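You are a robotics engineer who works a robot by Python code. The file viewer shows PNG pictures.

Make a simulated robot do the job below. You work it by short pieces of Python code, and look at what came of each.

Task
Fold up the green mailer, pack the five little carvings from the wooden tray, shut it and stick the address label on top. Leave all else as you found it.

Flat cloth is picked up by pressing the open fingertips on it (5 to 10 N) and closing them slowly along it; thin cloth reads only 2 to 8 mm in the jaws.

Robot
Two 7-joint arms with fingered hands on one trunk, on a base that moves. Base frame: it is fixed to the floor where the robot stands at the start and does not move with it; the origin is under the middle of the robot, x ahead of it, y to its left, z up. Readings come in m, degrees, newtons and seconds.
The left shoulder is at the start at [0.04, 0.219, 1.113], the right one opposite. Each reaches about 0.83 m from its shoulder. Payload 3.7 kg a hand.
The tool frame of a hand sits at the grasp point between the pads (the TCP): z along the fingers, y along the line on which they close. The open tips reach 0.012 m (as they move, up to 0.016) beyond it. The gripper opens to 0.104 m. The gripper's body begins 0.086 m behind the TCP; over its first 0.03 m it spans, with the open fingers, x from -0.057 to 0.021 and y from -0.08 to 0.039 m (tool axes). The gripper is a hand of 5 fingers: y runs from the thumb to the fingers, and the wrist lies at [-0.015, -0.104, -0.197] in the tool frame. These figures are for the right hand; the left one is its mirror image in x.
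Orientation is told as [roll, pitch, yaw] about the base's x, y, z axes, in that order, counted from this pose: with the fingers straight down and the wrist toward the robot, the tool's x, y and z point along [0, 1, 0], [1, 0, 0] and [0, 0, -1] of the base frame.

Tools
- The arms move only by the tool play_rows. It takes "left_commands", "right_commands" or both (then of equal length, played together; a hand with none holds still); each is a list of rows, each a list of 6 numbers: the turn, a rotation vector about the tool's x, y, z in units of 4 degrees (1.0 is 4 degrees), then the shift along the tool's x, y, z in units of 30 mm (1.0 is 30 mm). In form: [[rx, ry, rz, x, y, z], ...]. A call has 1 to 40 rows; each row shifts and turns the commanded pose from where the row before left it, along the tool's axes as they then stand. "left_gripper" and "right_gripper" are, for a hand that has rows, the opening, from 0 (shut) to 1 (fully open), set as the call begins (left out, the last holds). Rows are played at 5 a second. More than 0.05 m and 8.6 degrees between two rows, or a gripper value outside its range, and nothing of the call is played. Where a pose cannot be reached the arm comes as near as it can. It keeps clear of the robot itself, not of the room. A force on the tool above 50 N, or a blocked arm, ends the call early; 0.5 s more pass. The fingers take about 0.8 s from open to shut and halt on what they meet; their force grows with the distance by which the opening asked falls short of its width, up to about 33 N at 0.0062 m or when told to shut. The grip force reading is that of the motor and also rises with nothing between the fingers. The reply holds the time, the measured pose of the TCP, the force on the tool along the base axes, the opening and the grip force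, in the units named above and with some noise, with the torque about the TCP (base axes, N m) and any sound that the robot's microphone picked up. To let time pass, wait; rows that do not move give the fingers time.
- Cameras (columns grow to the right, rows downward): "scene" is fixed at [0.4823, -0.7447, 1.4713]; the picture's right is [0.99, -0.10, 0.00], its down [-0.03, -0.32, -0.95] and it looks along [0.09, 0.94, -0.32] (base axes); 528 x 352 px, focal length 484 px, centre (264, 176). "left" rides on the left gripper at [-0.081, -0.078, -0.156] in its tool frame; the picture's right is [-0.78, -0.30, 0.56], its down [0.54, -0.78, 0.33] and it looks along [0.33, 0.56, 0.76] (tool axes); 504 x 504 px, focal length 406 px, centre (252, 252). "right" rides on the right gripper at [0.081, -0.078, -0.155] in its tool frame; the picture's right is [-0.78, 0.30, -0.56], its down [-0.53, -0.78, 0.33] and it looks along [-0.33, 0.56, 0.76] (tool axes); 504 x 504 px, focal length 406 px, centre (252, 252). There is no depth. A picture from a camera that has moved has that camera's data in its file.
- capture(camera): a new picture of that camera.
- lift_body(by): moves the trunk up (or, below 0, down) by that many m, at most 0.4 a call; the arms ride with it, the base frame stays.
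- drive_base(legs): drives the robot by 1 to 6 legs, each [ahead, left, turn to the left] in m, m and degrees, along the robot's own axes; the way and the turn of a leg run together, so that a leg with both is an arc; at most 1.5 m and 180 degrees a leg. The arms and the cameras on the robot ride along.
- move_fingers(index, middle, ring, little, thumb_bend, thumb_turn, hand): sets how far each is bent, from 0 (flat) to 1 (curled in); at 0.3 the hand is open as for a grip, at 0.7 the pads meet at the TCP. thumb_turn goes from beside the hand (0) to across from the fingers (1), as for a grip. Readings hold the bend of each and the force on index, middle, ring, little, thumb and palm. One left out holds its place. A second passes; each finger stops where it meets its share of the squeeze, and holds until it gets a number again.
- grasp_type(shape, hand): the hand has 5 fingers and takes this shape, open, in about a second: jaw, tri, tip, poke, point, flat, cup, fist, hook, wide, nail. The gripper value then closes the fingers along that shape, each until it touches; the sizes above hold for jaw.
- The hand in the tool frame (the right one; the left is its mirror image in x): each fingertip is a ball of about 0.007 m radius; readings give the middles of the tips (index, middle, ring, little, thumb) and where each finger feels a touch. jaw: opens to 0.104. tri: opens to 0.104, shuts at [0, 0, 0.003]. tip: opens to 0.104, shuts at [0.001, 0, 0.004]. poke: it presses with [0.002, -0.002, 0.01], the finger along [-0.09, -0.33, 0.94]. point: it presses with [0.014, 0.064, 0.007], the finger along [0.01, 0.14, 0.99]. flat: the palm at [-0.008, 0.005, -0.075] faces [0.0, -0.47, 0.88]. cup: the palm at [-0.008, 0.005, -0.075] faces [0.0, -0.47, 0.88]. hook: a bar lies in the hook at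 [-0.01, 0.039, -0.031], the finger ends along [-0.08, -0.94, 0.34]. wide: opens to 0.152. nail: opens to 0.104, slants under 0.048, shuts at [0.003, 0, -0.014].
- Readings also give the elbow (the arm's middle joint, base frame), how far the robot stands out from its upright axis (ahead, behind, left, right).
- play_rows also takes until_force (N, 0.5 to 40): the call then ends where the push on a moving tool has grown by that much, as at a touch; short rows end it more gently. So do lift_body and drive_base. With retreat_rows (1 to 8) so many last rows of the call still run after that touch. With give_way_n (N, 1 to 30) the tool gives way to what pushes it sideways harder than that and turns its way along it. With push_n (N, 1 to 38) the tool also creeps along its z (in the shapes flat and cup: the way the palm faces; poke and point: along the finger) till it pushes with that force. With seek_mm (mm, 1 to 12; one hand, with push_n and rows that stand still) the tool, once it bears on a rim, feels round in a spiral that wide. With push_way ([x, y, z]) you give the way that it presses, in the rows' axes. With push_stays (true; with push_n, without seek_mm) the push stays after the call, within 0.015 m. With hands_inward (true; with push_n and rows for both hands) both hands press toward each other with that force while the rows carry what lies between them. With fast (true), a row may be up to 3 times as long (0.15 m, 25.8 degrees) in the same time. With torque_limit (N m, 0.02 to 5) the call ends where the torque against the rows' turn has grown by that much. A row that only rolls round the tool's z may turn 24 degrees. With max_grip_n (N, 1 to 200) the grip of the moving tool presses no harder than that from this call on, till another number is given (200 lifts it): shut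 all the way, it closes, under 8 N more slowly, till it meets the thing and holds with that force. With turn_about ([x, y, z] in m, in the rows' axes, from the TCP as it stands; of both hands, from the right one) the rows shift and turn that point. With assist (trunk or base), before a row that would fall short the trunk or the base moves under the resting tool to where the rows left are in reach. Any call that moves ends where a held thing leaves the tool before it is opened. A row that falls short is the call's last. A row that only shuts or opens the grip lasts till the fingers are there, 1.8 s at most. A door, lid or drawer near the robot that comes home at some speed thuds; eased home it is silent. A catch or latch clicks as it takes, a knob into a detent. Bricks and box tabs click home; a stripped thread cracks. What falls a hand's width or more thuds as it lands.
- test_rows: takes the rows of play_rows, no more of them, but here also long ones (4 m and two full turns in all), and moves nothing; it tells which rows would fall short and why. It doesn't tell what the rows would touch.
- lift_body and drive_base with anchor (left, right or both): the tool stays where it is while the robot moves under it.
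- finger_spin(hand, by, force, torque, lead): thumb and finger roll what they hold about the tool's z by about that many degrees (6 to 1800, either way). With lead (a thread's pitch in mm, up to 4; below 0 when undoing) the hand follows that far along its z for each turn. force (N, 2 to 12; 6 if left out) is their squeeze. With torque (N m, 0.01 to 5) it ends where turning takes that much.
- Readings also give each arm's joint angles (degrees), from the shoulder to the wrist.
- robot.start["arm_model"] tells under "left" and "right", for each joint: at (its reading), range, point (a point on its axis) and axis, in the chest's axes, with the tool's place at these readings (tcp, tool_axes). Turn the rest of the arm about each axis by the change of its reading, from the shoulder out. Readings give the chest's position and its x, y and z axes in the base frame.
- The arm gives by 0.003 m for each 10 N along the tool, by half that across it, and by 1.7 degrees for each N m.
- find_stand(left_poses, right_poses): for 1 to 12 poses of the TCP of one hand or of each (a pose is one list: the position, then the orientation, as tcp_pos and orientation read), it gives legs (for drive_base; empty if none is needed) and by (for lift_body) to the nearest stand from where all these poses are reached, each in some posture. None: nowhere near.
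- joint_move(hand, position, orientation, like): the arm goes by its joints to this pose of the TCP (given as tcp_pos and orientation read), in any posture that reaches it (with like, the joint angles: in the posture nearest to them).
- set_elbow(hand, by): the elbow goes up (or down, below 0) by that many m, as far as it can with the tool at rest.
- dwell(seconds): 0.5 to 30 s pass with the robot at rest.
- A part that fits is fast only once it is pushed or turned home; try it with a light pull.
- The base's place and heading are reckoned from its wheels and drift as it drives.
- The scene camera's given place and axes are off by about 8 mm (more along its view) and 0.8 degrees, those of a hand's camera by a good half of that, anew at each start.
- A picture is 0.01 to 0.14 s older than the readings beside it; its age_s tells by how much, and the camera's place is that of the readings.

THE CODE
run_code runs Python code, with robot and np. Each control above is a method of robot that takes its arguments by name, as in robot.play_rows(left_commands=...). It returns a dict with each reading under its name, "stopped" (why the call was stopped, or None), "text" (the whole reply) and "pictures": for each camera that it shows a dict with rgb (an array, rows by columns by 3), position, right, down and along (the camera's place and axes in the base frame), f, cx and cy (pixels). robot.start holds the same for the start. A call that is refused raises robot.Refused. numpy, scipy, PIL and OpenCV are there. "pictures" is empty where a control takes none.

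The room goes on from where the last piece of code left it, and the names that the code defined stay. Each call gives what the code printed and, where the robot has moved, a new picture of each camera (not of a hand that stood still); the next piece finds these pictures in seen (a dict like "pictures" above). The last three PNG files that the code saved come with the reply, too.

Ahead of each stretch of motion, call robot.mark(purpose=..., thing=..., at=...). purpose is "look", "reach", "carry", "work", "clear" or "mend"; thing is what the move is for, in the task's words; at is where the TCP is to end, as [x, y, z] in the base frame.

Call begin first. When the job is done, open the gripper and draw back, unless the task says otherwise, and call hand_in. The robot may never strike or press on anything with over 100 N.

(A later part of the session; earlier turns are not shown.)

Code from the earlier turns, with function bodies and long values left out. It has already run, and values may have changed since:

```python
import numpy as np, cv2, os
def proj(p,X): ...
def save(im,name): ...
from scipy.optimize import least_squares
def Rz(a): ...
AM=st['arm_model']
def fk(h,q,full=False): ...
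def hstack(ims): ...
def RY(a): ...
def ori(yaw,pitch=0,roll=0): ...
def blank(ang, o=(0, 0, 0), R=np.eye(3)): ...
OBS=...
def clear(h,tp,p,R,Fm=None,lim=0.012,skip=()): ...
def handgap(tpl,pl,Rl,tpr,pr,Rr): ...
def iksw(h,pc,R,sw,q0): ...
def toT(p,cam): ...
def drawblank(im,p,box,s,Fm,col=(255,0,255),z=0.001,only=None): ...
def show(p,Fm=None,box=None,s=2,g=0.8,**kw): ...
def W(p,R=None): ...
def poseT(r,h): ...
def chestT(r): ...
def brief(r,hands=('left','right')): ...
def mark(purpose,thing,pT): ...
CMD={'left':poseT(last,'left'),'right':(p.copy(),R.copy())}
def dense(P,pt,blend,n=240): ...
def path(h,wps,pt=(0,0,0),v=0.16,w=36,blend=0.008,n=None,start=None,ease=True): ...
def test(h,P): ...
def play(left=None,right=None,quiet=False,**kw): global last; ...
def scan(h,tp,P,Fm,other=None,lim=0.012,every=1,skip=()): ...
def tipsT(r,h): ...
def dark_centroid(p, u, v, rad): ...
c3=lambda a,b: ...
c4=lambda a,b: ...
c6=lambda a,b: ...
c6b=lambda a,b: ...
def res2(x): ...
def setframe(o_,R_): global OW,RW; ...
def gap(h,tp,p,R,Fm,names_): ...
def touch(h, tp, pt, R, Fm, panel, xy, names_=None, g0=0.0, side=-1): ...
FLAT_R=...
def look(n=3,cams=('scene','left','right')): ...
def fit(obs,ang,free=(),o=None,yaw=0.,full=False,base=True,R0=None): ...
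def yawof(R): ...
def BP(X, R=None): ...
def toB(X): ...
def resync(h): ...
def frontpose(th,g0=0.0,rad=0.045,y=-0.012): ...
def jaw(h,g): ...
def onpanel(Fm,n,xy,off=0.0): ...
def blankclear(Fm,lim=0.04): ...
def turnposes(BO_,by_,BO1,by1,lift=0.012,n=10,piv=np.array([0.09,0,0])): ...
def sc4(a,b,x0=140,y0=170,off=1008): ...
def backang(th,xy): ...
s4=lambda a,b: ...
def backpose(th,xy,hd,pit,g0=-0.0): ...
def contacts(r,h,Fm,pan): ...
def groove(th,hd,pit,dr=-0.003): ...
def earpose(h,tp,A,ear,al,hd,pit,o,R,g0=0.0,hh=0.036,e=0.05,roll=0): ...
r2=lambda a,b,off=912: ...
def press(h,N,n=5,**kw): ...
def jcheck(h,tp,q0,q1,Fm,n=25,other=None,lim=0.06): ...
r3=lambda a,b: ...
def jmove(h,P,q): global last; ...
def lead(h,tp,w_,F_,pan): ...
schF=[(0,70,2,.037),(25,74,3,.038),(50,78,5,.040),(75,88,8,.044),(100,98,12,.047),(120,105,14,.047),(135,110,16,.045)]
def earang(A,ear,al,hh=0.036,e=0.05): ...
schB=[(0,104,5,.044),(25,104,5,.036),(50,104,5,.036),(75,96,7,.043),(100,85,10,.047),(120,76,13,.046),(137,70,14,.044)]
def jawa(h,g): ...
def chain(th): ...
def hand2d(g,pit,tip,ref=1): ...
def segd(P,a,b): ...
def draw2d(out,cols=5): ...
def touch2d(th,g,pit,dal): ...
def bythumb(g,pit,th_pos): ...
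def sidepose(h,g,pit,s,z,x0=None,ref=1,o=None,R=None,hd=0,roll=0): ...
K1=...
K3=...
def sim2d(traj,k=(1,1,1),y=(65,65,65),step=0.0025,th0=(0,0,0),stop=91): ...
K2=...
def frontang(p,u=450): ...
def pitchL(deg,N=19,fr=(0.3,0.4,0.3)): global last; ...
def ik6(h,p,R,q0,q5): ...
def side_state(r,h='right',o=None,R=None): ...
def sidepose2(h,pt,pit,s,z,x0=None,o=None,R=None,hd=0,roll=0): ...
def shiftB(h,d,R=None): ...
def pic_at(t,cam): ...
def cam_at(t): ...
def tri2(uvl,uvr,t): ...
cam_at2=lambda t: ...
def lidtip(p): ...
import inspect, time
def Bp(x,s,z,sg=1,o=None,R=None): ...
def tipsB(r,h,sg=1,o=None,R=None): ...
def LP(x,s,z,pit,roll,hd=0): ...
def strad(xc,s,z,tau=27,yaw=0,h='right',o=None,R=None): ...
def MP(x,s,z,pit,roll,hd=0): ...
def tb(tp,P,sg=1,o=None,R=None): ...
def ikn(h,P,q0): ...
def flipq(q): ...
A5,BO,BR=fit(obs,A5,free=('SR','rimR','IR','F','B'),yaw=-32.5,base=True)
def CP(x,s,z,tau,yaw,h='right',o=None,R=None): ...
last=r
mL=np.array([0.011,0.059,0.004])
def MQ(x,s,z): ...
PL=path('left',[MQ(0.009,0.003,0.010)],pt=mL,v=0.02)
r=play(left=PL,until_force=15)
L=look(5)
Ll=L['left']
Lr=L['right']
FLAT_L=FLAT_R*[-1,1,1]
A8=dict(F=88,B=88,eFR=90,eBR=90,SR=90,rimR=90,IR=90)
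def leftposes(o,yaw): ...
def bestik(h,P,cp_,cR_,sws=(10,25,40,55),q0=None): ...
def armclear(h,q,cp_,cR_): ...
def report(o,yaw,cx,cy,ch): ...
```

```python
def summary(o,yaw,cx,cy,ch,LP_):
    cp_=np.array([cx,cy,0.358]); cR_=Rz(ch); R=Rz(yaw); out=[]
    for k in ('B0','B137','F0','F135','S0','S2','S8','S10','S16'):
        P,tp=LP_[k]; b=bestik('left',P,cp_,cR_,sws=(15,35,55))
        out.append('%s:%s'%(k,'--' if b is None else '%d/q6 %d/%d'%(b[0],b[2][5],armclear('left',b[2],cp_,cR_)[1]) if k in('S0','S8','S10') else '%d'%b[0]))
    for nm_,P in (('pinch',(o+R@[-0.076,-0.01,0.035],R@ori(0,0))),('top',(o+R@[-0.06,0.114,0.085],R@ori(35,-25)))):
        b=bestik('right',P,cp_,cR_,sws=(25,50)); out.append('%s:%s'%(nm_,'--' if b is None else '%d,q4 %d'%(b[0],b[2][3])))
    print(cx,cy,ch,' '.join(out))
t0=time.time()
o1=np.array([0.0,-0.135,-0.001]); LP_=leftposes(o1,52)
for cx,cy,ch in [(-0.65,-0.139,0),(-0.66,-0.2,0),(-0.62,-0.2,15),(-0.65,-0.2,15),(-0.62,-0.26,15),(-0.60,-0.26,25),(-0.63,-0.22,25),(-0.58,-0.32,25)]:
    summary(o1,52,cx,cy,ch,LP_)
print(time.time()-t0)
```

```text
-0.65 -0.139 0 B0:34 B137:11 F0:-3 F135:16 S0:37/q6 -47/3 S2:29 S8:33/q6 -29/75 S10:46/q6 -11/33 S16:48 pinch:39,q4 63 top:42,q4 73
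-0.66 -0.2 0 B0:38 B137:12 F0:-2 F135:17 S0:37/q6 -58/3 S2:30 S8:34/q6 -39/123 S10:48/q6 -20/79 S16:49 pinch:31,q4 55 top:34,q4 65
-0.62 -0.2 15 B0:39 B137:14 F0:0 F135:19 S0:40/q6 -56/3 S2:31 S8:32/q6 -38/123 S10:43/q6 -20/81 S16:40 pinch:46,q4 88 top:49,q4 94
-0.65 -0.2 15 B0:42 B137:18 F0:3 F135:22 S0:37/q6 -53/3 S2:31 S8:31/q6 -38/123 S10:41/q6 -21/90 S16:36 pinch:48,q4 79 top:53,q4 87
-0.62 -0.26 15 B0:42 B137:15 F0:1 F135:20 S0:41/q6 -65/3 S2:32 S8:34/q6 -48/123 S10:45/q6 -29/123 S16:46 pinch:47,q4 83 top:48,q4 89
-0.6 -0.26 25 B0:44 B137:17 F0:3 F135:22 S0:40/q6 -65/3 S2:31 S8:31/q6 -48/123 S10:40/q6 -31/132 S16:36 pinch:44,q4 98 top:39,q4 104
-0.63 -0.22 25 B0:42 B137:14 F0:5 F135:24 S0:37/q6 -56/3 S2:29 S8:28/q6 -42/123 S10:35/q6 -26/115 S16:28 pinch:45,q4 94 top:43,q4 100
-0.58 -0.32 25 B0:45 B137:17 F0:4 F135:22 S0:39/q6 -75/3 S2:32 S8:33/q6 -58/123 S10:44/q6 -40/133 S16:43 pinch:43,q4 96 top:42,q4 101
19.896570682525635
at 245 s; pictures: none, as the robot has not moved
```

```python
L=look(5); Ll=L['left']; Lr=L['right']
save(hstack([show(Ll,None,(240,270,330,400),7,0.6),show(Lr,None,(205,250,285,330),8,0.6),show(Lr,None,(0,250,60,310),8,0.6)]),'z2.png')
tpR=np.array(last['right_fingertips']); tpLn=np.array(last['left_fingertips']); tpLn[4]=[0,-0.072,-0.003]
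pr_,Rr_=CMD['right']; pl_,Rl_=CMD['left']
BO=BO+BR@[0.0005,-0.0045,0]; F8=blank(A8,BO,BR)
wr=[(pr_+BR@[0.007,-0.008,0],Rr_),(pr_+BR@[0.004,-0.05,0.004],Rr_),(pr_+BR@[-0.05,-0.09,0.07],BR@ori(-8,0,62))]
PRr=path('right',wr,v=0.14,blend=0.005)
Pwait=(np.array([-0.30,0.22,0.17]),ori(-38,-12,-5))
wl=[(pl_+BR@[-0.003,0.008,0.025],Rl_),(pl_+BR@[-0.012,0.025,0.095],Rl_),(np.array([-0.19,0.06,0.16]),ori(-38,-10,-15)),Pwait]
PL=path('left',wl,v=0.18)
print(test('right',PRr),test('left',PL),len(PRr),len(PL))
scan('right',tpR,PRr,F8,lim=0.02); print('left'); scan('left',tpLn,PL,F8,lim=0.012)
cp,cR=chestT(last); q0=ikn('right',wr[-1],np.array(last['right_joint angles']))
for yv,zz,pit in [(-0.035,0.115,0),(-0.05,0.13,-5)]:
  Ph=(BO+BR@[-0.078,yv,zz],BR@ori(0,pit))
  for sw in (30,45,60):
    q1,c_,mg=iksw('right',cR.T@(Ph[0]-cp),cR.T@Ph[1],sw,np.array([55,10,-60,70,20,-70,40.]))
    print(np.round(q0),np.round(q1),round(c_,4),round(mg),jcheck('right',jaw('right',1),q0,q1,F8,lim=0.1),jcheck('right',jaw('right',1),q0,q1,None,other=(tpLn,Pwait),lim=0.0))
print(np.round([ (cp+cR@fk('right',q0+(q1-q0)*s)[0]) for s in np.linspace(0,1,9)],3))
```

```text
every row is in reach every row is in reach 9 15
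   row 0 table:little 13 B:index -1 lid:index 8 eFR:thumb -0 eBR:middle 7 DR:index 9 SR:thumb -2 rimR:thumb 10 IR:thumb 4 
   row 1 table:little 13 B:index 3 lid:index 10 eFR:thumb 6 eBR:middle 7 DR:index 11 SR:thumb 4 rimR:thumb 13 IR:thumb 10 
   row 2 table:little 14 B:index 5 lid:index 13 eBR:index 5 DR:index 13 SR:index 7 rimR:index 15 IR:index 12 
   row 3 table:little 17 DR:index 19 
   row 4 DR:index 14 
   row 5 DR:index 18 
left
   row 0 table:middle 4 base:middle 2 F:thumb 2 eFR:middle 9 eBR:index -8 SR:index -8 rimR:index -7 IR:index -7 
   row 1 F:thumb 9 eFR:middle 10 eBR:index -2 SR:index -7 rimR:index -7 IR:index -4 
   row 2 eBR:middle 10 IR:middle 6 
[ 25.  27. -57. 126. 161.  75. -51.] [  56.  -30.  -53.   60.   -8. -113.   83.] 0.0 -7 (-2.0, 'DR:ring', np.float64(0.08)) (26, 'hand indexthumb', np.float64(0.54))
[ 25.  27. -57. 126. 161.  75. -51.] [  63.  -26.  -63.   60.    8. -113.   92.] 0.0 -3 (-3.0, 'F:ring', np.float64(0.88)) (21, 'hand ringindex', np.float64(0.62))
[ 25.  27. -57. 126. 161.  75. -51.] [  70.  -23.  -74.   60.   24. -111.  100.] 0.0 0 (-7.0, 'F:middle', np.float64(0.92)) (-3, 'hand ringindex', np.float64(0.62))
[ 25.  27. -57. 126. 161.  75. -51.] [  53.  -29.  -55.   67.  -14. -117.   81.] 0.0 -6 (0.0, 'DR:index', np.float64(0.04)) (33, 'hand ringindex', np.float64(0.62))
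[ 25.  27. -57. 126. 161.  75. -51.] [  61.  -25.  -65.   67.    3. -118.   91.] 0.0 -3 (-1.0, 'F:ring', np.float64(0.88)) (-1, 'hand ringindex', np.float64(0.62))
[ 25.  27. -57. 126. 161.  75. -51.] [  69.  -22.  -74.   67.   20. -116.  100.] 0.0 -1 (3.0, 'F:middle', np.float64(0.92)) (-8, 'hand middleindex', np.float64(0.62))
[[-0.114 -0.164  0.118]
 [-0.095 -0.084  0.229]
 [-0.14  -0.001  0.302]
 [-0.211  0.076  0.31 ]
 [-0.266  0.13   0.256]
 [-0.275  0.149  0.172]
 [-0.234  0.128  0.103]
 [-0.167  0.075  0.084]
 [-0.113  0.006  0.129]]
at 245 s; pictures: scene, z2.png
```

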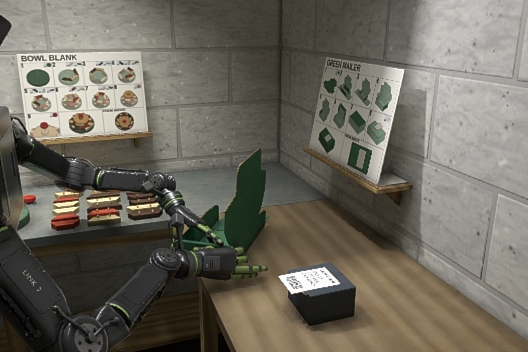

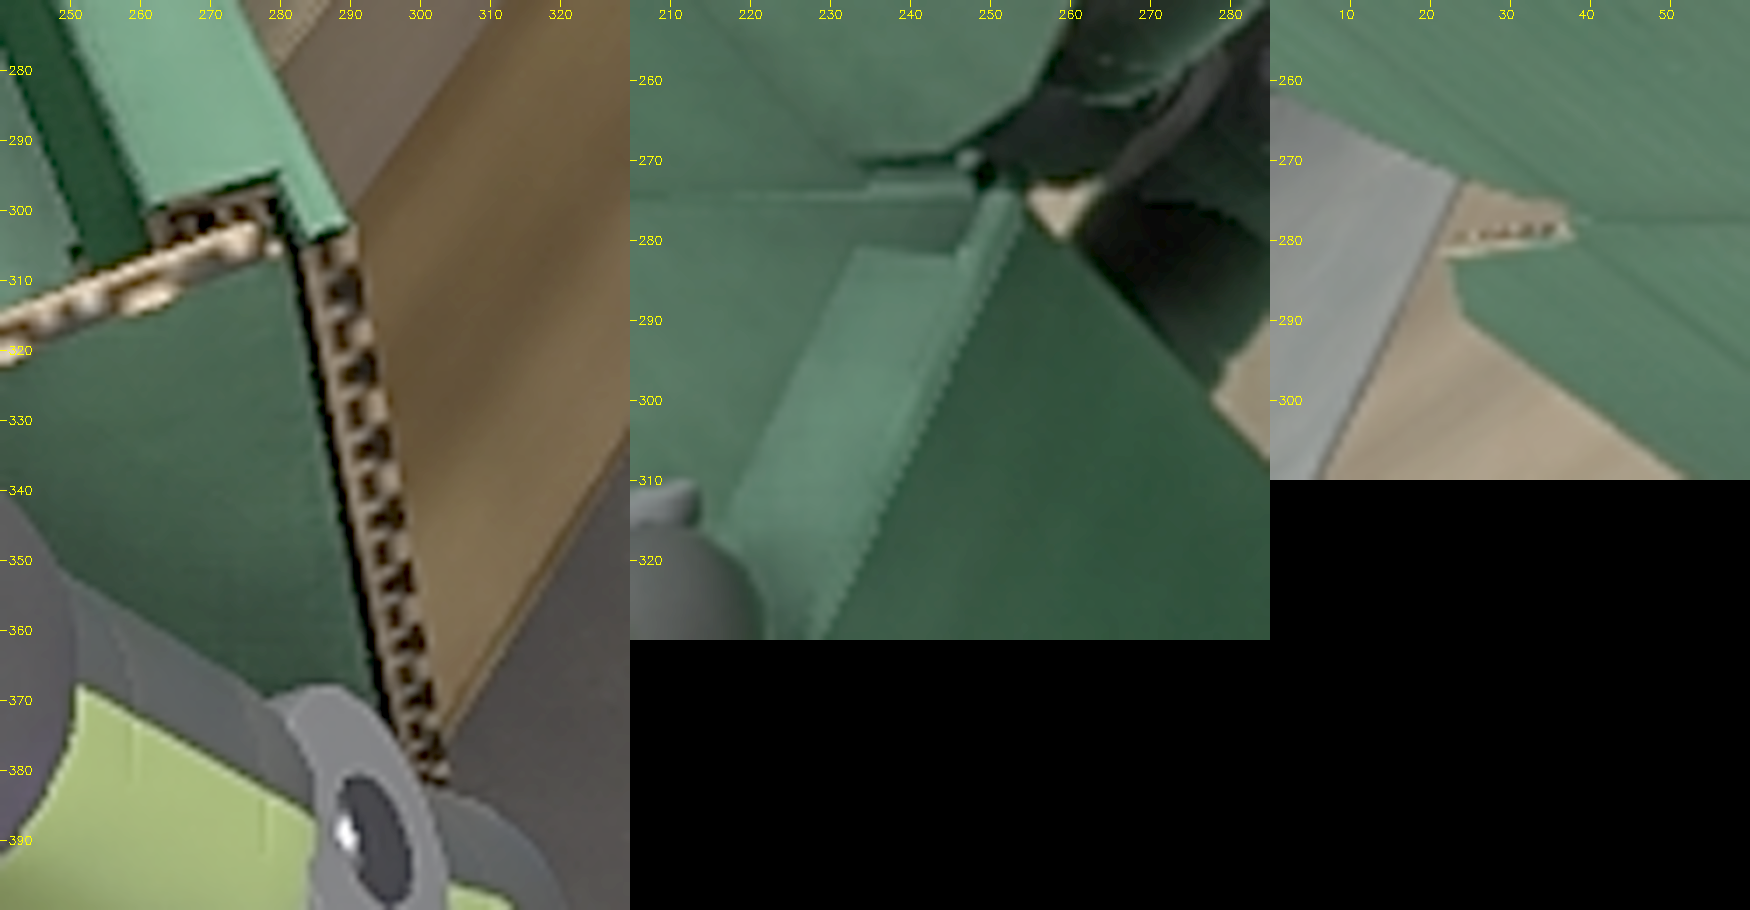

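```python
cpN=np.array([-0.63,-0.26,0.358]); cRN=Rz(15)
o1=np.array([0.0,-0.135,-0.001]); y1=52
yp=0.06
def carryposes(o0,y0,o1,y1,n=6):
    return [(o0+(o1-o0)*s,Rz(y0+(y1-y0)*s)) for s in np.linspace(0,1,n+1)]
for o_,R_ in carryposes(BO,yawof(BR),o1,y1):
    P=(o_+R_@[-0.076,yp,0.04],R_); b=bestik('left',P,cpN,cRN,sws=(20,40,60)); b0=bestik('left',P,cp,cR,sws=(20,40,60))
    print(round(yawof(R_)),None if b is None else (round(b[0]),b[1],np.round(b[2]).astype(int).tolist()),'| old stand',None if b0 is None else round(b0[0]),blankclear(blank(A8,o_,R_)))
# right hand: rest pose in the chest frame, the same before and after the drive
F9=blank(A8,o1,Rz(y1))
for pw_,Rw_ in [((-0.19,-0.33,0.14),ori(-25,0,62)),((-0.17,-0.36,0.15),ori(-20,0,60))]:
    Pw=(np.array(pw_),Rw_); q0=ikn('right',Pw,np.array(last['right_joint angles']))
    Pn=(cpN+cRN@(cR.T@(Pw[0]-cp)),cRN@cR.T@Pw[1]); print(np.round(q0),Pn[0],[clear('right',jaw('right',.5),*Pn,blank(A8,o_,R_),0.05) for o_,R_ in carryposes(BO,yawof(BR),o1,y1,3)])
    cps,cRs=cp,cR; cp,cR=cpN,cRN
    Ph=(o1+Rz(y1)@[-0.082,-0.035,0.125],Rz(y1)@ori(0,-4))
    for sw in (30,45):
        q1,c_,mg=iksw('right',cR.T@(Ph[0]-cp),cR.T@Ph[1],sw,np.array([51,26,-53,85,59,-65,-9.]))
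        print('  ',np.round(q1),round(mg),jcheck('right',jaw('right',.5),q0,q1,F9,lim=0.1))
    print(np.round([ (cp+cR@fk('right',q0+(q1-q0)*s)[0]) for s in np.linspace(0,1,7)],3))
    cp,cR=cps,cRs
```

```text
-33 None | old stand None {}
-18 None | old stand None {}
-4 None | old stand None {}
10 None | old stand None {}
24 None | old stand None {}
38 None | old stand None {}
52 None | old stand None {'disp': ('base', 29)}
[ 22.  85. -58. 140. 162.  32. -19.] [-0.197  -0.3412  0.1401] ['', '', '', '']
   [ 48.  17. -25.  86.  43. -82.  -8.] 33 (56.0, 'F:thumb', np.float64(0.96))
   [ 54.  26. -39.  86.  52. -74.  -1.] 41 (55.0, 'F:thumb', np.float64(0.96))
[[-0.197 -0.341  0.14 ]
 [-0.184 -0.282  0.184]
 [-0.18  -0.24   0.196]
 [-0.161 -0.214  0.18 ]
 [-0.12  -0.201  0.154]
 [-0.068 -0.204  0.132]
 [-0.023 -0.221  0.124]]
[ 29.  89. -58. 132. 173.  17. -26.] [-0.1699 -0.365   0.1501] ['', '', '', '']
   [ 48.  17. -25.  86.  43. -82.  -8.] 33 (58.0, 'F:thumb', np.float64(0.96))
   [ 54.  26. -39.  86.  52. -74.  -1.] 41 (54.0, 'F:middle', np.float64(0.96))
[[-0.17  -0.365  0.15 ]
 [-0.163 -0.307  0.187]
 [-0.163 -0.266  0.194]
 [-0.148 -0.238  0.177]
 [-0.112 -0.221  0.151]
 [-0.065 -0.216  0.131]
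 [-0.023 -0.221  0.124]]
at 245 s; pictures: none, as the robot has not moved
```

```python
for yp in (0.06,0.03):
 for o_,R_ in carryposes(BO,yawof(BR),o1,y1,4):
    P=(o_+R_@[-0.076,yp,0.04],R_@ori(0,0)); b=bestik('left',P,cpN,cRN,sws=(20,40,60)); b0=bestik('left',P,cp,cR,sws=(20,40,60))
    print(yp,round(yawof(R_)),None if b is None else (round(b[0]),b[1],np.round(b[2]).astype(int).tolist()),'| old stand',None if b0 is None else round(b0[0]))
for pw_,Rw_ in [((-0.13,-0.25,0.13),ori(-25,0,62)),((-0.12,-0.28,0.15),ori(-25,0,55))]:
    Pw=(np.array(pw_),Rw_); q0=flipq(iksw('right',cR.T@(Pw[0]-cp),cR.T@Pw[1],45,np.array([26,12,-60,97,-25,-53,131.]))[0])
    Pn=(cpN+cRN@(cR.T@(Pw[0]-cp)),cRN@cR.T@Pw[1]); print(np.round(q0),Pn[0],[clear('right',jaw('right',.5),*Pn,blank(A8,o_,R_),0.05) for o_,R_ in carryposes(BO,yawof(BR),o1,y1,3)])
    Pl=(o1+Rz(y1)@[-0.076,0.06,0.04],Rz(y1)@ori(0,0)); print(handgap(jaw('left',0),*Pl,jaw('right',.5),*Pn))
```

```text
0.06 -33 (48, 60, [64, 27, -54, 50, 79, -60, -38]) | old stand 49
0.06 -11 (54, 60, [55, 31, -55, 77, 52, -61, 10]) | old stand 36
0.06 10 (41, 60, [55, 26, -61, 89, 31, -74, 48]) | old stand 23
0.06 31 (24, 60, [58, 13, -69, 86, 22, -91, 77]) | old stand 6
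0.06 52 (12, 60, [63, -5, -74, 68, 21, -103, 98]) | old stand -2
0.03 -33 (52, 60, [60, 29, -54, 61, 75, -61, -29]) | old stand 44
0.03 -11 (53, 60, [55, 30, -56, 81, 49, -62, 15]) | old stand 35
0.03 10 (40, 60, [56, 22, -63, 87, 29, -75, 51]) | old stand 22
0.03 31 (25, 60, [60, 8, -70, 80, 22, -90, 77]) | old stand 8
0.03 52 (12, 60, [65, -11, -73, 56, 21, -98, 96]) | old stand 3
[   5.   39.  -23.  131. -163.   49.  -84.] [-0.1597 -0.2484  0.1302] ['', '', '', '']
(31, 'flange', 'index')
[  10.   40.  -17.  132. -153.   60.  -92.] [-0.1423 -0.2748  0.1502] ['', '', '', '']
(19, 'cam', 'index')
at 245 s; pictures: none, as the robot has not moved
```

```python
wr=[(pr_+BR@[0.007,-0.008,0],Rr_),(pr_+BR@[0.004,-0.05,0.004],Rr_),(pr_+BR@[-0.035,-0.105,0.04],BR@ori(-12,0,70))]
PRr=path('right',wr,v=0.14,blend=0.005); print(test('right',PRr),wr[-1][0]); scan('right',tpR,PRr,F8,lim=0.02)
Ppin=(BO+BR@[-0.076,0.06,0.043],BR@ori(0,0))
wl=[(pl_+BR@[-0.003,0.008,0.028],Rl_),(pl_+BR@[-0.008,0.04,0.04],BR@ori(-4,-4,-20)),Ppin]
PL=path('left',wl,v=0.15); print(test('left',PL),len(PL),len(PRr)); scan('left',tpLn,PL,F8,lim=0.012)
q0=ikn('right',wr[-1],np.array(last['right_joint angles'])); print(np.round(q0))
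for pw_,Rw_ in [((-0.15,-0.40,0.19),ori(25,-15,0)),((-0.17,-0.42,0.17),ori(25,-25,0))]:
    Pw=(np.array(pw_),Rw_)
    q1,c_,mg=iksw('right',cR.T@(Pw[0]-cp),cR.T@Pw[1],45,np.array([30,26,-45,110,50,-65,-9.]))
    Pn=(cpN+cRN@(cR.T@(Pw[0]-cp)),cRN@cR.T@Pw[1]); Pl=(o1+Rz(y1)@[-0.076,0.06,0.04],Rz(y1)@ori(0,0))
    print(np.round(q1),round(mg),jcheck('right',jaw('right',1),q0,q1,F8,lim=0.1),jcheck('right',jaw('right',1),q0,q1,None,other=(tpLn,Ppin),lim=0.0),Pn[0],handgap(jaw('left',0),*Pl,jaw('right',1),*Pn),clear('right',jaw('right',1),*Pn,F9,0.1))
    print(np.round([ (cp+cR@fk('right',q0+(q1-q0)*s)[0]) for s in np.linspace(0,1,7)],3).tolist())
```

```text
every row is in reach [-0.1092 -0.1844  0.0882]
   row 0 table:little 13 B:index -1 lid:index 8 eFR:thumb -0 eBR:middle 7 DR:index 9 SR:thumb -2 rimR:thumb 10 IR:thumb 4 
   row 1 table:little 13 B:index 4 lid:index 10 eFR:thumb 7 eBR:middle 7 DR:index 12 SR:thumb 5 rimR:thumb 13 IR:thumb 11 
   row 2 table:little 14 B:index 5 lid:index 14 eBR:index 5 DR:index 13 SR:index 7 rimR:index 15 IR:index 13 
   row 3 table:little 17 DR:index 20 
every row is in reach 10 8
   row 0 table:middle 4 base:middle 2 F:thumb 2 eFR:middle 9 eBR:index -8 SR:index -8 rimR:index -7 IR:index -7 
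   row 1 base:middle 11 F:thumb 7 eFR:middle 10 eBR:index -4 SR:index -8 rimR:index -7 IR:index -4 
   row 2 eBR:middle 10 SR:index 9 rimR:index 8 IR:middle 6 
[ 15.  28. -53. 121. 147.  62. -40.]
[ 17.  49.   3. 131.  60. -80.  10.] 13 (39.0, 'DR:index', np.float64(0.08)) (202, 'hand camthumb', np.float64(0.12)) [-0.1402 -0.3985  0.1901] (51, 'cam', 'index') 
[[-0.109, -0.184, 0.088], [-0.092, -0.192, 0.209], [-0.122, -0.188, 0.284], [-0.157, -0.184, 0.294], [-0.168, -0.209, 0.256], [-0.156, -0.283, 0.209], [-0.15, -0.4, 0.19]]
[ -6.  45.  20. 135.  61. -65.  -1.] 9 (46.0, 'DR:index', np.float64(0.04)) (214, 'hand camthumb', np.float64(0.08)) [-0.1543 -0.423   0.1701] (82, 'cam', 'index') 
[[-0.109, -0.184, 0.088], [-0.091, -0.212, 0.195], [-0.111, -0.229, 0.266], [-0.141, -0.236, 0.285], [-0.158, -0.257, 0.257], [-0.161, -0.317, 0.207], [-0.17, -0.42, 0.17]]
at 245 s; pictures: scene
```

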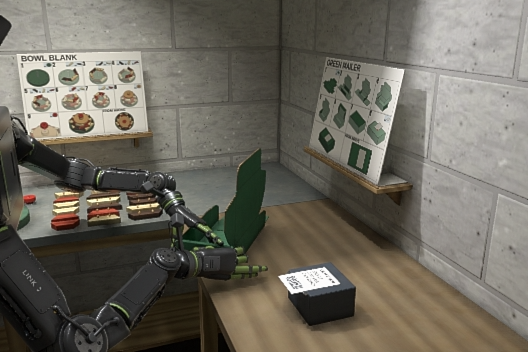

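```python
mark('clear','green mailer: right side wall',wr[-1][0])
r=robot.move_fingers(thumb_bend=0.15,hand='left'); last=r; print(r['stopped'],r['left_fingertips'][4])
if not r['stopped']:
    PLd=[PL[0]]*2+PL
    r=play(left=PLd,right=PRr); print(tipsB(r,'left'))
```

```text
None [0.0008, -0.0571, 0.002]
t 247.2 stopped: stopped in row 3 (right hand): the held thing left the tool; the commanded pose is now the measured one
  left T [-0.1183 -0.0628  0.0304] [-28.3 -10.9 -38.8] F [ 1.2  0.1 10.4] w 0.1417 gf 7.1 ff [10.9, 3.6, 0.1, 0.0, 0.0, 0.0] q [36, 43, -49, 98, 84, -46, -3] elb [-0.39  0.28  0.17]
  right T [-0.0236 -0.1271  0.0496] [ 71.    0.1 -29.8] F [-0.2  0.3  0.2] w 0.0953 gf 0.1 ff [0.1, 0.0, 0.1, 0.0, 0.0, 0.0] q [29, 24, -57, 96, 157, 36, -38] elb [-0.4  -0.47  0.1 ]
  > left_touch: [[-0.0061, 0.0972, -0.0221], [0.0129, 0.0609, 0.0112], -, -, -]
  > left joints allow a turn about the tool's z of: [150.0, -180.0]
  > right joints allow a turn about the tool's z of: [0.0, -20.0]
  > stopped in row 3 (right hand): the held thing left the tool; the commanded pose is now the measured one
  off plan left [ -66.4 -160.4  -11.6] 31.4
  off plan right [ 85.6  57.3 -38.5] 14.8
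[[  44.8    1.5   74.1]
 [  14.9   11.9   31.2]
 [  37.6   27.7   39.3]
 [  15.3   46.2   37.8]
 [-101.1   11.8   17.5]]
at 247 s; pictures: scene, right, left
```

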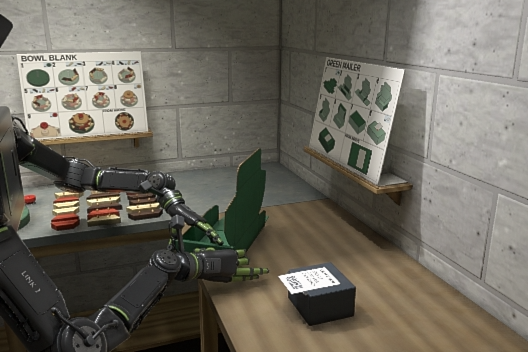

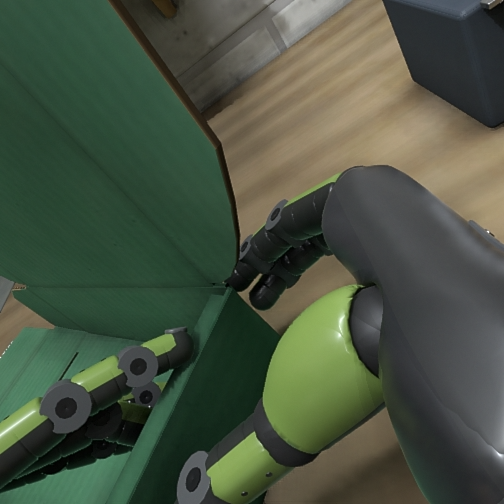

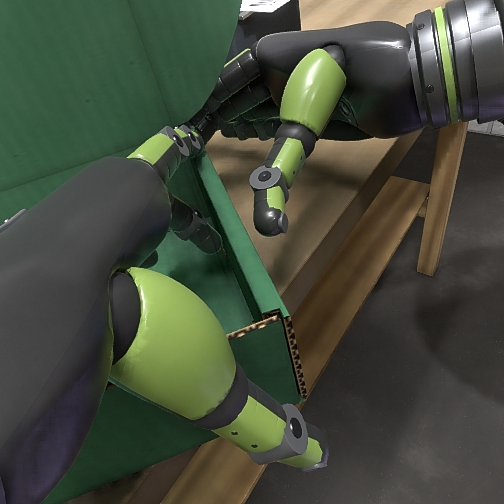

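```python
resync('left'); resync('right')
pl2,Rl2=CMD['left']; CMD['left']=(pl2-[0,0,0.004],Rl2)
PRr=path('right',wr[1:],v=0.14,blend=0.005)
wl=[(pl2+BR@[-0.003,0.008,0.016],Rl2),(pl2+BR@[-0.008,0.04,0.026],BR@ori(-4,-4,-20)),(Ppin[0]+[0,0,0.002],Ppin[1])]
PL=path('left',wl,v=0.15)
mark('reach','green mailer: front wall',Ppin[0])
r=play(left=PL,right=PRr); print(tipsB(r,'left'))
```

```text
t 249.5 stopped: None
  left T [-0.0537  0.0993  0.042 ] [ -0.1   2.3 -32.5] F [-0.7 -0.6  1. ] w 0.1543 gf 0.0 ff [0.0, 0.0, 0.0, 0.1, 0.0, 0.0] q [49, 51, -53, 95, 64, -60, 2] elb [-0.38  0.32  0.23]
  right T [-0.1113 -0.1857  0.0884] [ 69.9   0.1 -44. ] F [-0.2  0.   1.1] w 0.0946 gf 0.0 ff [0.1, 0.0, 0.0, 0.0, 0.1, 0.1] q [15, 29, -54, 122, 147, 62, -39] elb [-0.46 -0.5   0.09]
  > left joints allow a turn about the tool's z of: [120.0, -180.0]
  > right joints allow a turn about the tool's z of: [30.0, -240.0]
  off plan left [-1.8  1.7 -2. ] 2.3
  off plan right [-2.1 -1.2  0.3] 0.6
[[  18.4  166.3   62.9]
 [ -18.7  191.2   36.7]
 [   2.5  207.6   47.5]
 [ -21.1  220.2   58.8]
 [-149.1  182.1   49. ]]
at 249 s; pictures: scene, right, left
```

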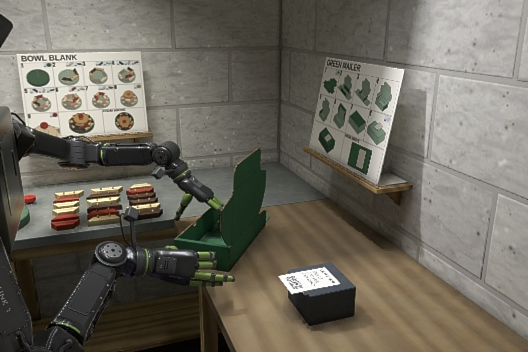

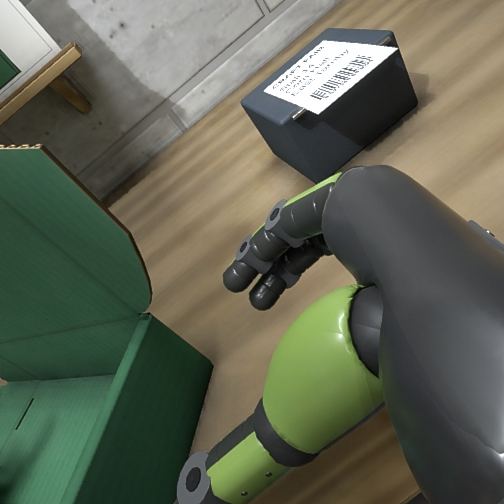

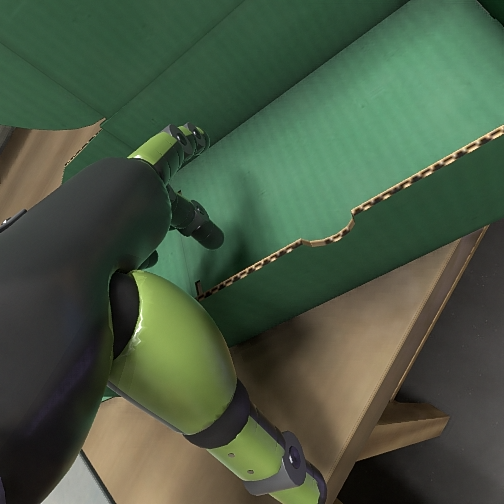

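```python
resync('left'); resync('right')
L=look(6); Ll=L['left']; Lr=L['right']
save(hstack([show(Ll,F8,None,2,0.6)[:,:990],show(Lr,F8,None,2,0.6)[:,:990]]),'z1.png')
save(hstack([show(Ll,None,(280,190,380,270),7,0.6),show(Lr,None,(130,300,230,380),7,0.6),show(Ll,None,(50,100,120,190),7,0.6)]),'z2.png')
```

```text
at 249 s; pictures: z1.png, z2.png
```

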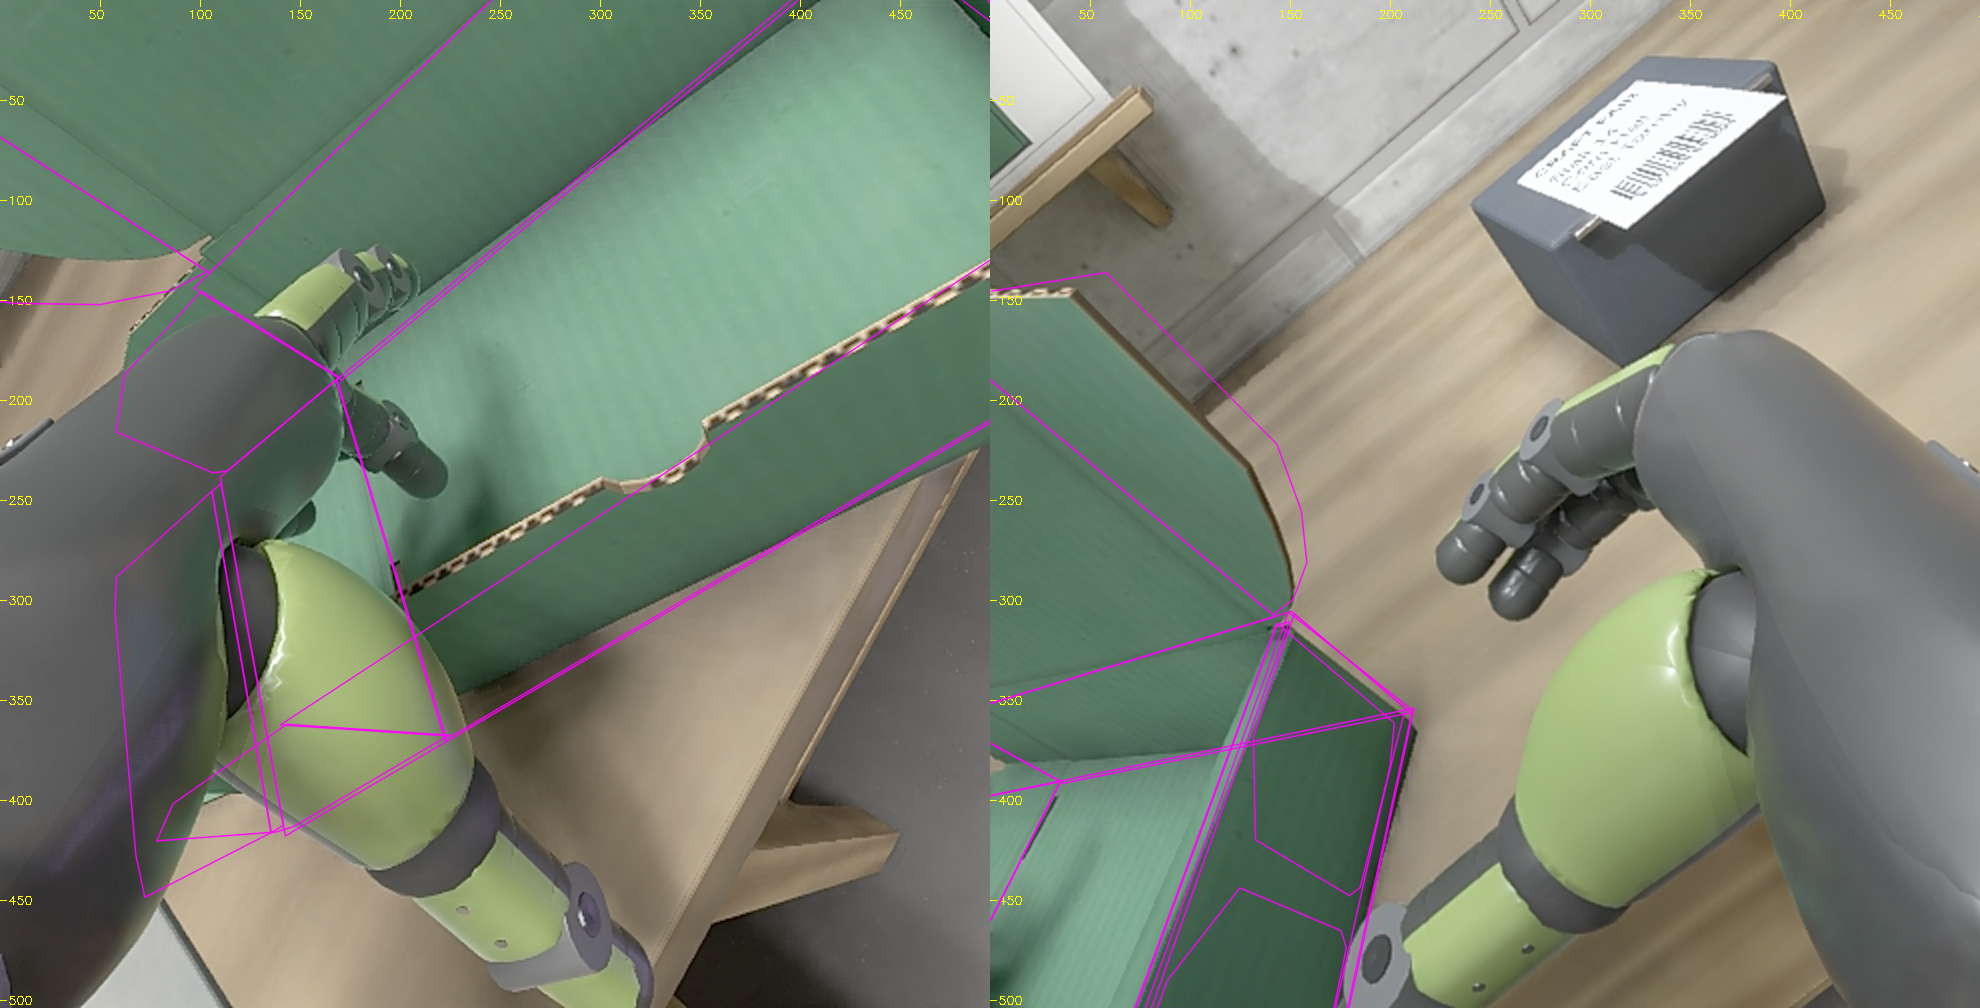

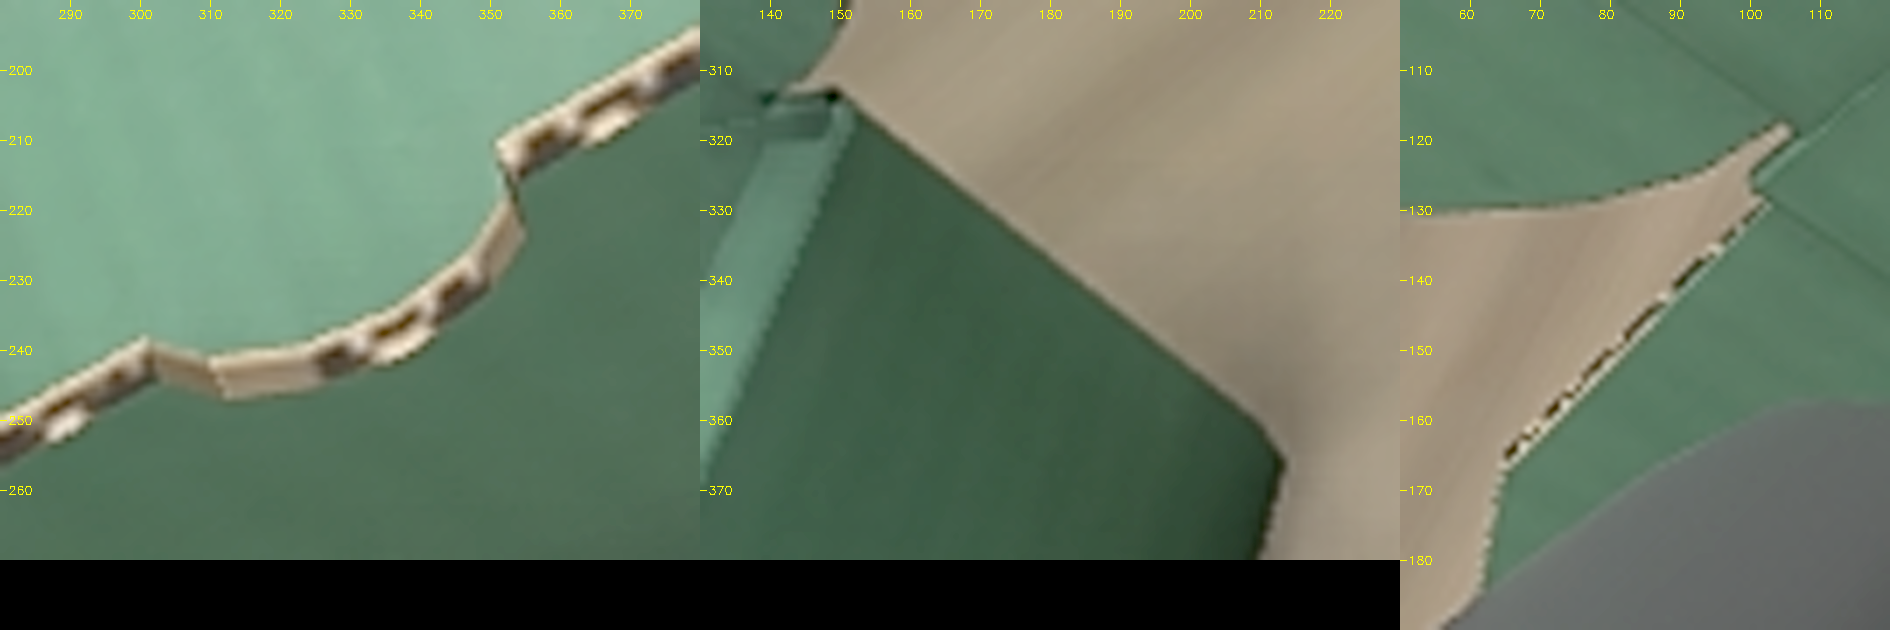

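```python
def fit2(pts,lines,ang,free=(),o=None,yaw=None,base=True,quiet=False):
    o=np.array(BO if o is None else o,float); yaw=yawof(BR) if yaw is None else yaw
    def un(x):
        a=dict(ang); a.update({n:x[3+i] for i,n in enumerate(free)})
        return a,o+np.r_[x[:2],0]*base,Rz(yaw+x[2]*base)
    def P3(F_,pan,xy): Rp,t=F_[pan]; return t+Rp@np.array([xy[0],xy[1],xy[2] if len(xy)>2 else 0])
    def f(x):
        a,oo,RR_=un(x); F_=blank(a,oo,RR_); r=[]
        for p,pan,xy,uv in pts: r+=list(proj(p,P3(F_,pan,xy))-uv)
        for p,pan,x1,x2,uvs in lines:
            c=np.array(p['position']); n=np.cross(P3(F_,pan,x1)-c,P3(F_,pan,x2)-c); n/=np.linalg.norm(n)
            for uv in uvs:
                d=np.array(p['along'])+(uv[0]-p['cx'])/p['f']*np.array(p['right'])+(uv[1]-p['cy'])/p['f']*np.array(p['down']); r.append(p['f']*(n@d)/np.linalg.norm(d))
        return np.r_[r,x[:2]*0.1,(x[2:]-x0_[2:])*1e-3]
    x0_=np.r_[np.zeros(3),[ang.get(n,0) for n in free]]
    s=least_squares(f,x0_,x_scale=np.r_[[.001]*2,[1]*(1+len(free))]); a,oo,RR_=un(s.x)
    if not quiet: print('fit o',oo,'yaw',round(yawof(RR_),1),{n:round(float(a[n]),1) for n in free},'res',np.round(s.fun[:-len(s.x)],1))
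    return a,oo,RR_
pts=[(Ll,'B',(0.145,0.1075,0.001),(106,118.5)),(Ll,'B',(0.1425,0.115,0.001),(102.5,129)),(Lr,'SR',(0.076,-0.117,-0.001),(213.5,366.5)),(Lr,'SR',(0.076,-0.1875,-0.001),(152,316)),(Lr,'B',(0.145,-0.1075,0.001),(139,314)),(Ll,'F',(-0.144,0.0,0),(327.5,227))]
lines=[(Ll,'F',(-0.144,-0.1),(-0.144,0.1),[(210,292),(280,253),(380,198),(490,136)]),(Ll,'F',(-0.076,-0.1,-0.001),(-0.076,0.1,-0.001),[(240,345),(350,292),(490,225)]),(Ll,'B',(0.077,-0.1,0.001),(0.077,0.1,0.001),[(215,145),(300,83),(400,7)])]
A8,BO,BR=fit2(pts,lines,A8,free=('F','B')); F8=blank(A8,BO,BR)
save(hstack([show(Ll,F8,None,2,0.6)[:,:990],show(Lr,F8,None,2,0.6)[:,:990]]),'z1.png')
```

```text
fit o [-0.0174  0.008  -0.001 ] yaw -37.6 {'F': 91.6, 'B': 86.2} res [ 0.9  1.6  0.1 -0.2  0.7 -1.1 -1.4  0.3  4.5  1.  -1.2  0.4  0.7  0.4 -0.6 -0.3  0.4  0.6  0.5 -1.  -1.7 -0.2]
at 249 s; pictures: z1.png
```

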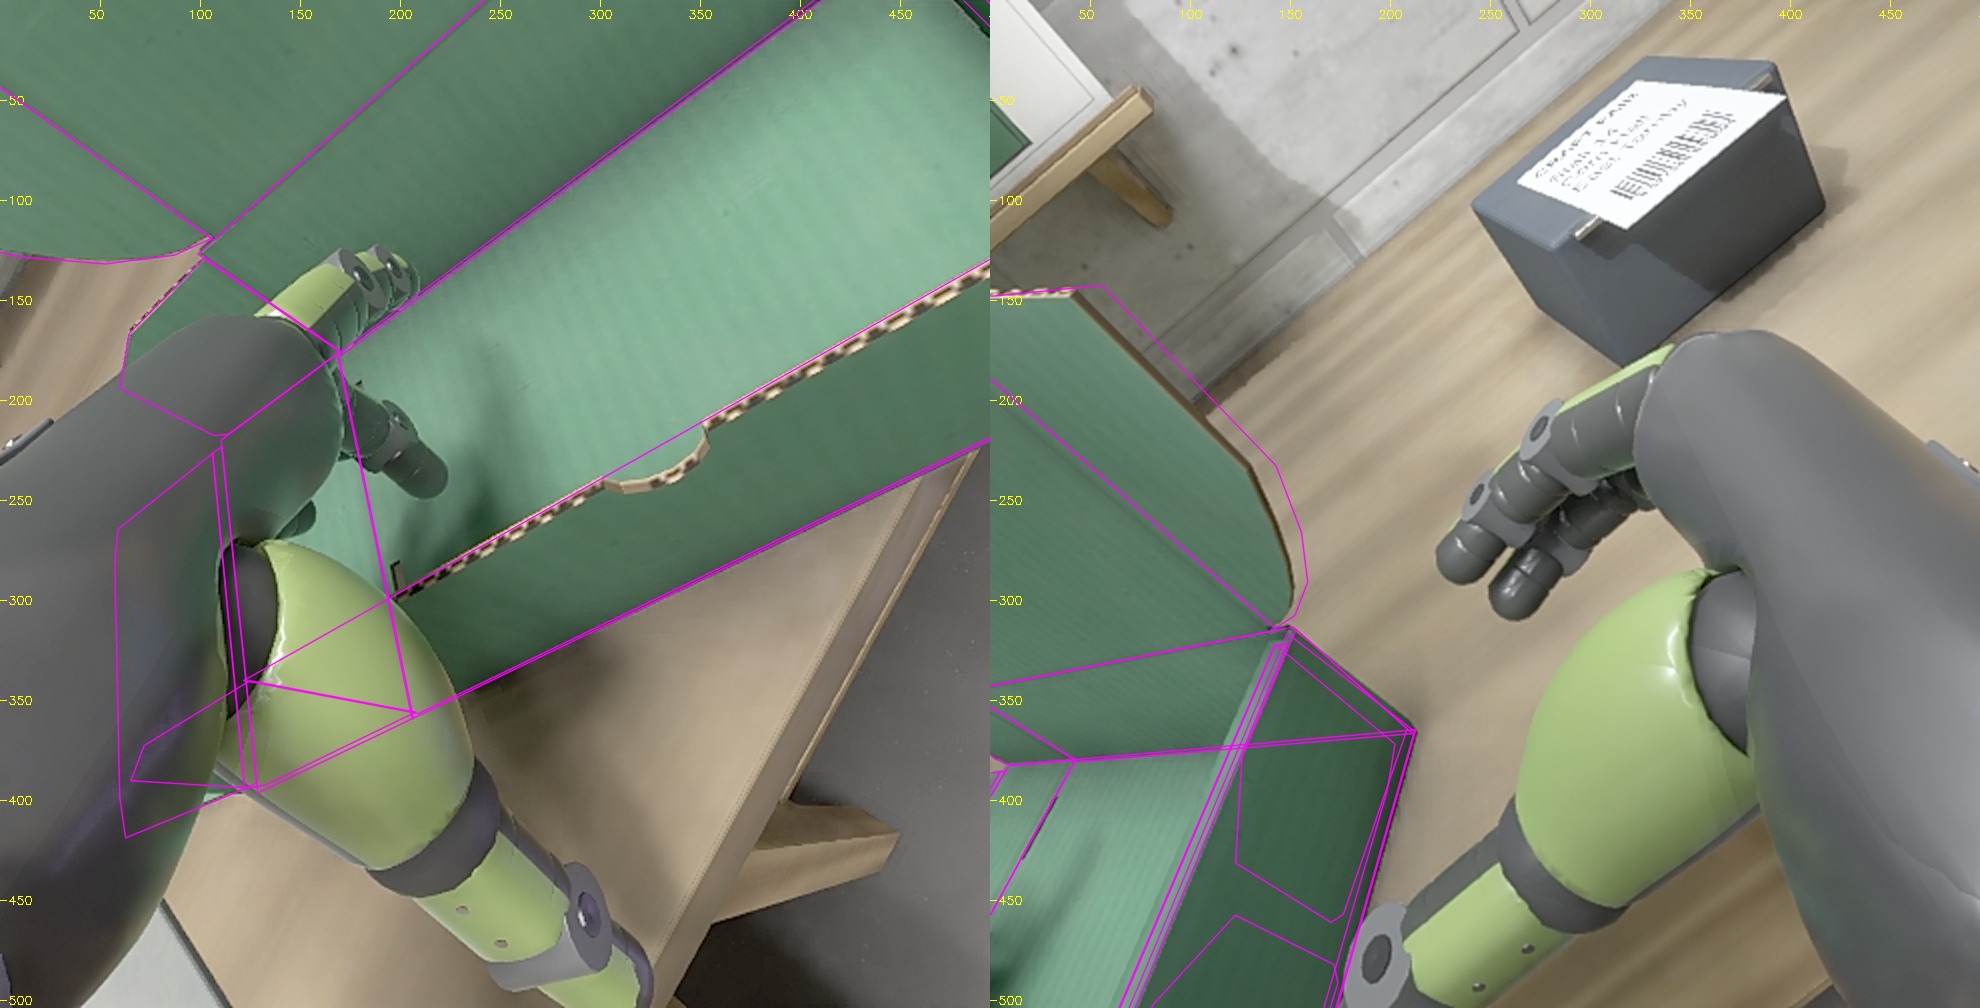

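```python
cp,cR=chestT(last); q0=np.array(last['right_joint angles'])
Pw=(np.array([-0.09,-0.44,0.19]),ori(18,-18,0))
q1,c_,mg=iksw('right',cR.T@(Pw[0]-cp),cR.T@Pw[1],40,np.array([30,26,-45,110,50,-65,-9.]))
tpR=np.array(last['right_fingertips'])
print(np.round(q1),round(mg),jcheck('right',jaw('right',1),q0,q1,F8,lim=0.1),jcheck('right',jaw('right',1),q0,q1,None,other=(tpLn,CMD['left']),lim=0.0))
Pn=(cpN+cRN@(cR.T@(Pw[0]-cp)),cRN@cR.T@Pw[1]); Pl=(o1+Rz(y1)@[-0.076,0.06,0.04],Rz(y1)@ori(0,0)); print(Pn[0],handgap(jaw('left',0),*Pl,jaw('right',1),*Pn))
print(np.round([ (cp+cR@fk('right',q0+(q1-q0)*s)[0]) for s in np.linspace(0,1,7)],3).tolist())
```

```text
[ 21.  45.   3. 120.  53. -77.   6.] 24 (43.0, 'DR:index', np.float64(0.08)) (205, 'hand camthumb', np.float64(0.12))
[-0.0743 -0.4215  0.1909] (88, 'cam', 'index')
[[-0.112, -0.188, 0.089], [-0.086, -0.195, 0.207], [-0.102, -0.193, 0.277], [-0.12, -0.194, 0.285], [-0.114, -0.228, 0.249], [-0.093, -0.313, 0.208], [-0.09, -0.44, 0.19]]
at 249 s; pictures: none, as the robot has not moved
```

```python
mark('clear','green mailer',Pw[0])
r=robot.grasp_type(shape='jaw',hand='right'); last=r
r=jmove('right',Pw,q1)
Ppin=(BO+BR@[-0.0765,0.058,0.039],BR@ori(0,0))
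mark('reach','green mailer: front wall',Ppin[0])
PL=path('left',[Ppin],n=3); PL+=[PL[-1]]*4
r=play(left=PL,left_gripper=0.0,max_grip_n=25); print(r['left_fingertips'],r['left_shape'] if 'left_shape' in r else '')
```

```text
t 254.4 stopped: None
  left T [-0.0537  0.0996  0.0423] [  0.    2.3 -32.5] F [0.2 0.3 0.6] w 0.1543 gf 0.1 ff [0.0, 0.0, 0.1, 0.1, 0.0, 0.0] q [49, 51, -53, 95, 64, -60, 3] elb [-0.38  0.32  0.23]
  right T [-0.0901 -0.4396  0.1891] [  0.1 -18.   18. ] F [ 0.4 -0.8  0.3] w 0.098 gf 0.2 ff [0.0, 0.0, 0.0, 0.0, 0.1, 0.1] q [22, 58, -6, 120, 58, -66, 14] elb [-0.47 -0.63  0.21]
  off [-0.1  0.4 -0.9]
t 256.9 stopped: None
  left T [-0.0422  0.1023  0.0394] [  0.2   0.1 -37.9] F [ 0.4 -0.4  0.1] w 0.0436 gf 0.0 ff [0.0, 0.1, 0.1, 0.0, 0.0, 0.1] q [49, 50, -52, 91, 70, -57, -8] elb [-0.38  0.31  0.23]
  > left_mean force: [-0.03, -0.11, 0.18]
  > right_mean force: [-0.15, 0.1, -0.1]
  > left joints allow a turn about the tool's z of: [100.0, -200.0]
  off plan left [0.3 1.6 1.4] 0.3
[[-0.0061, 0.0177, 0.0037], [0.0112, 0.0233, 0.0039], [0.0273, 0.0238, 0.0001], [0.0413, 0.0229, -0.0121], [0.0001, -0.0377, 0.0039]] jaw
at 257 s; pictures: scene, right, left
```

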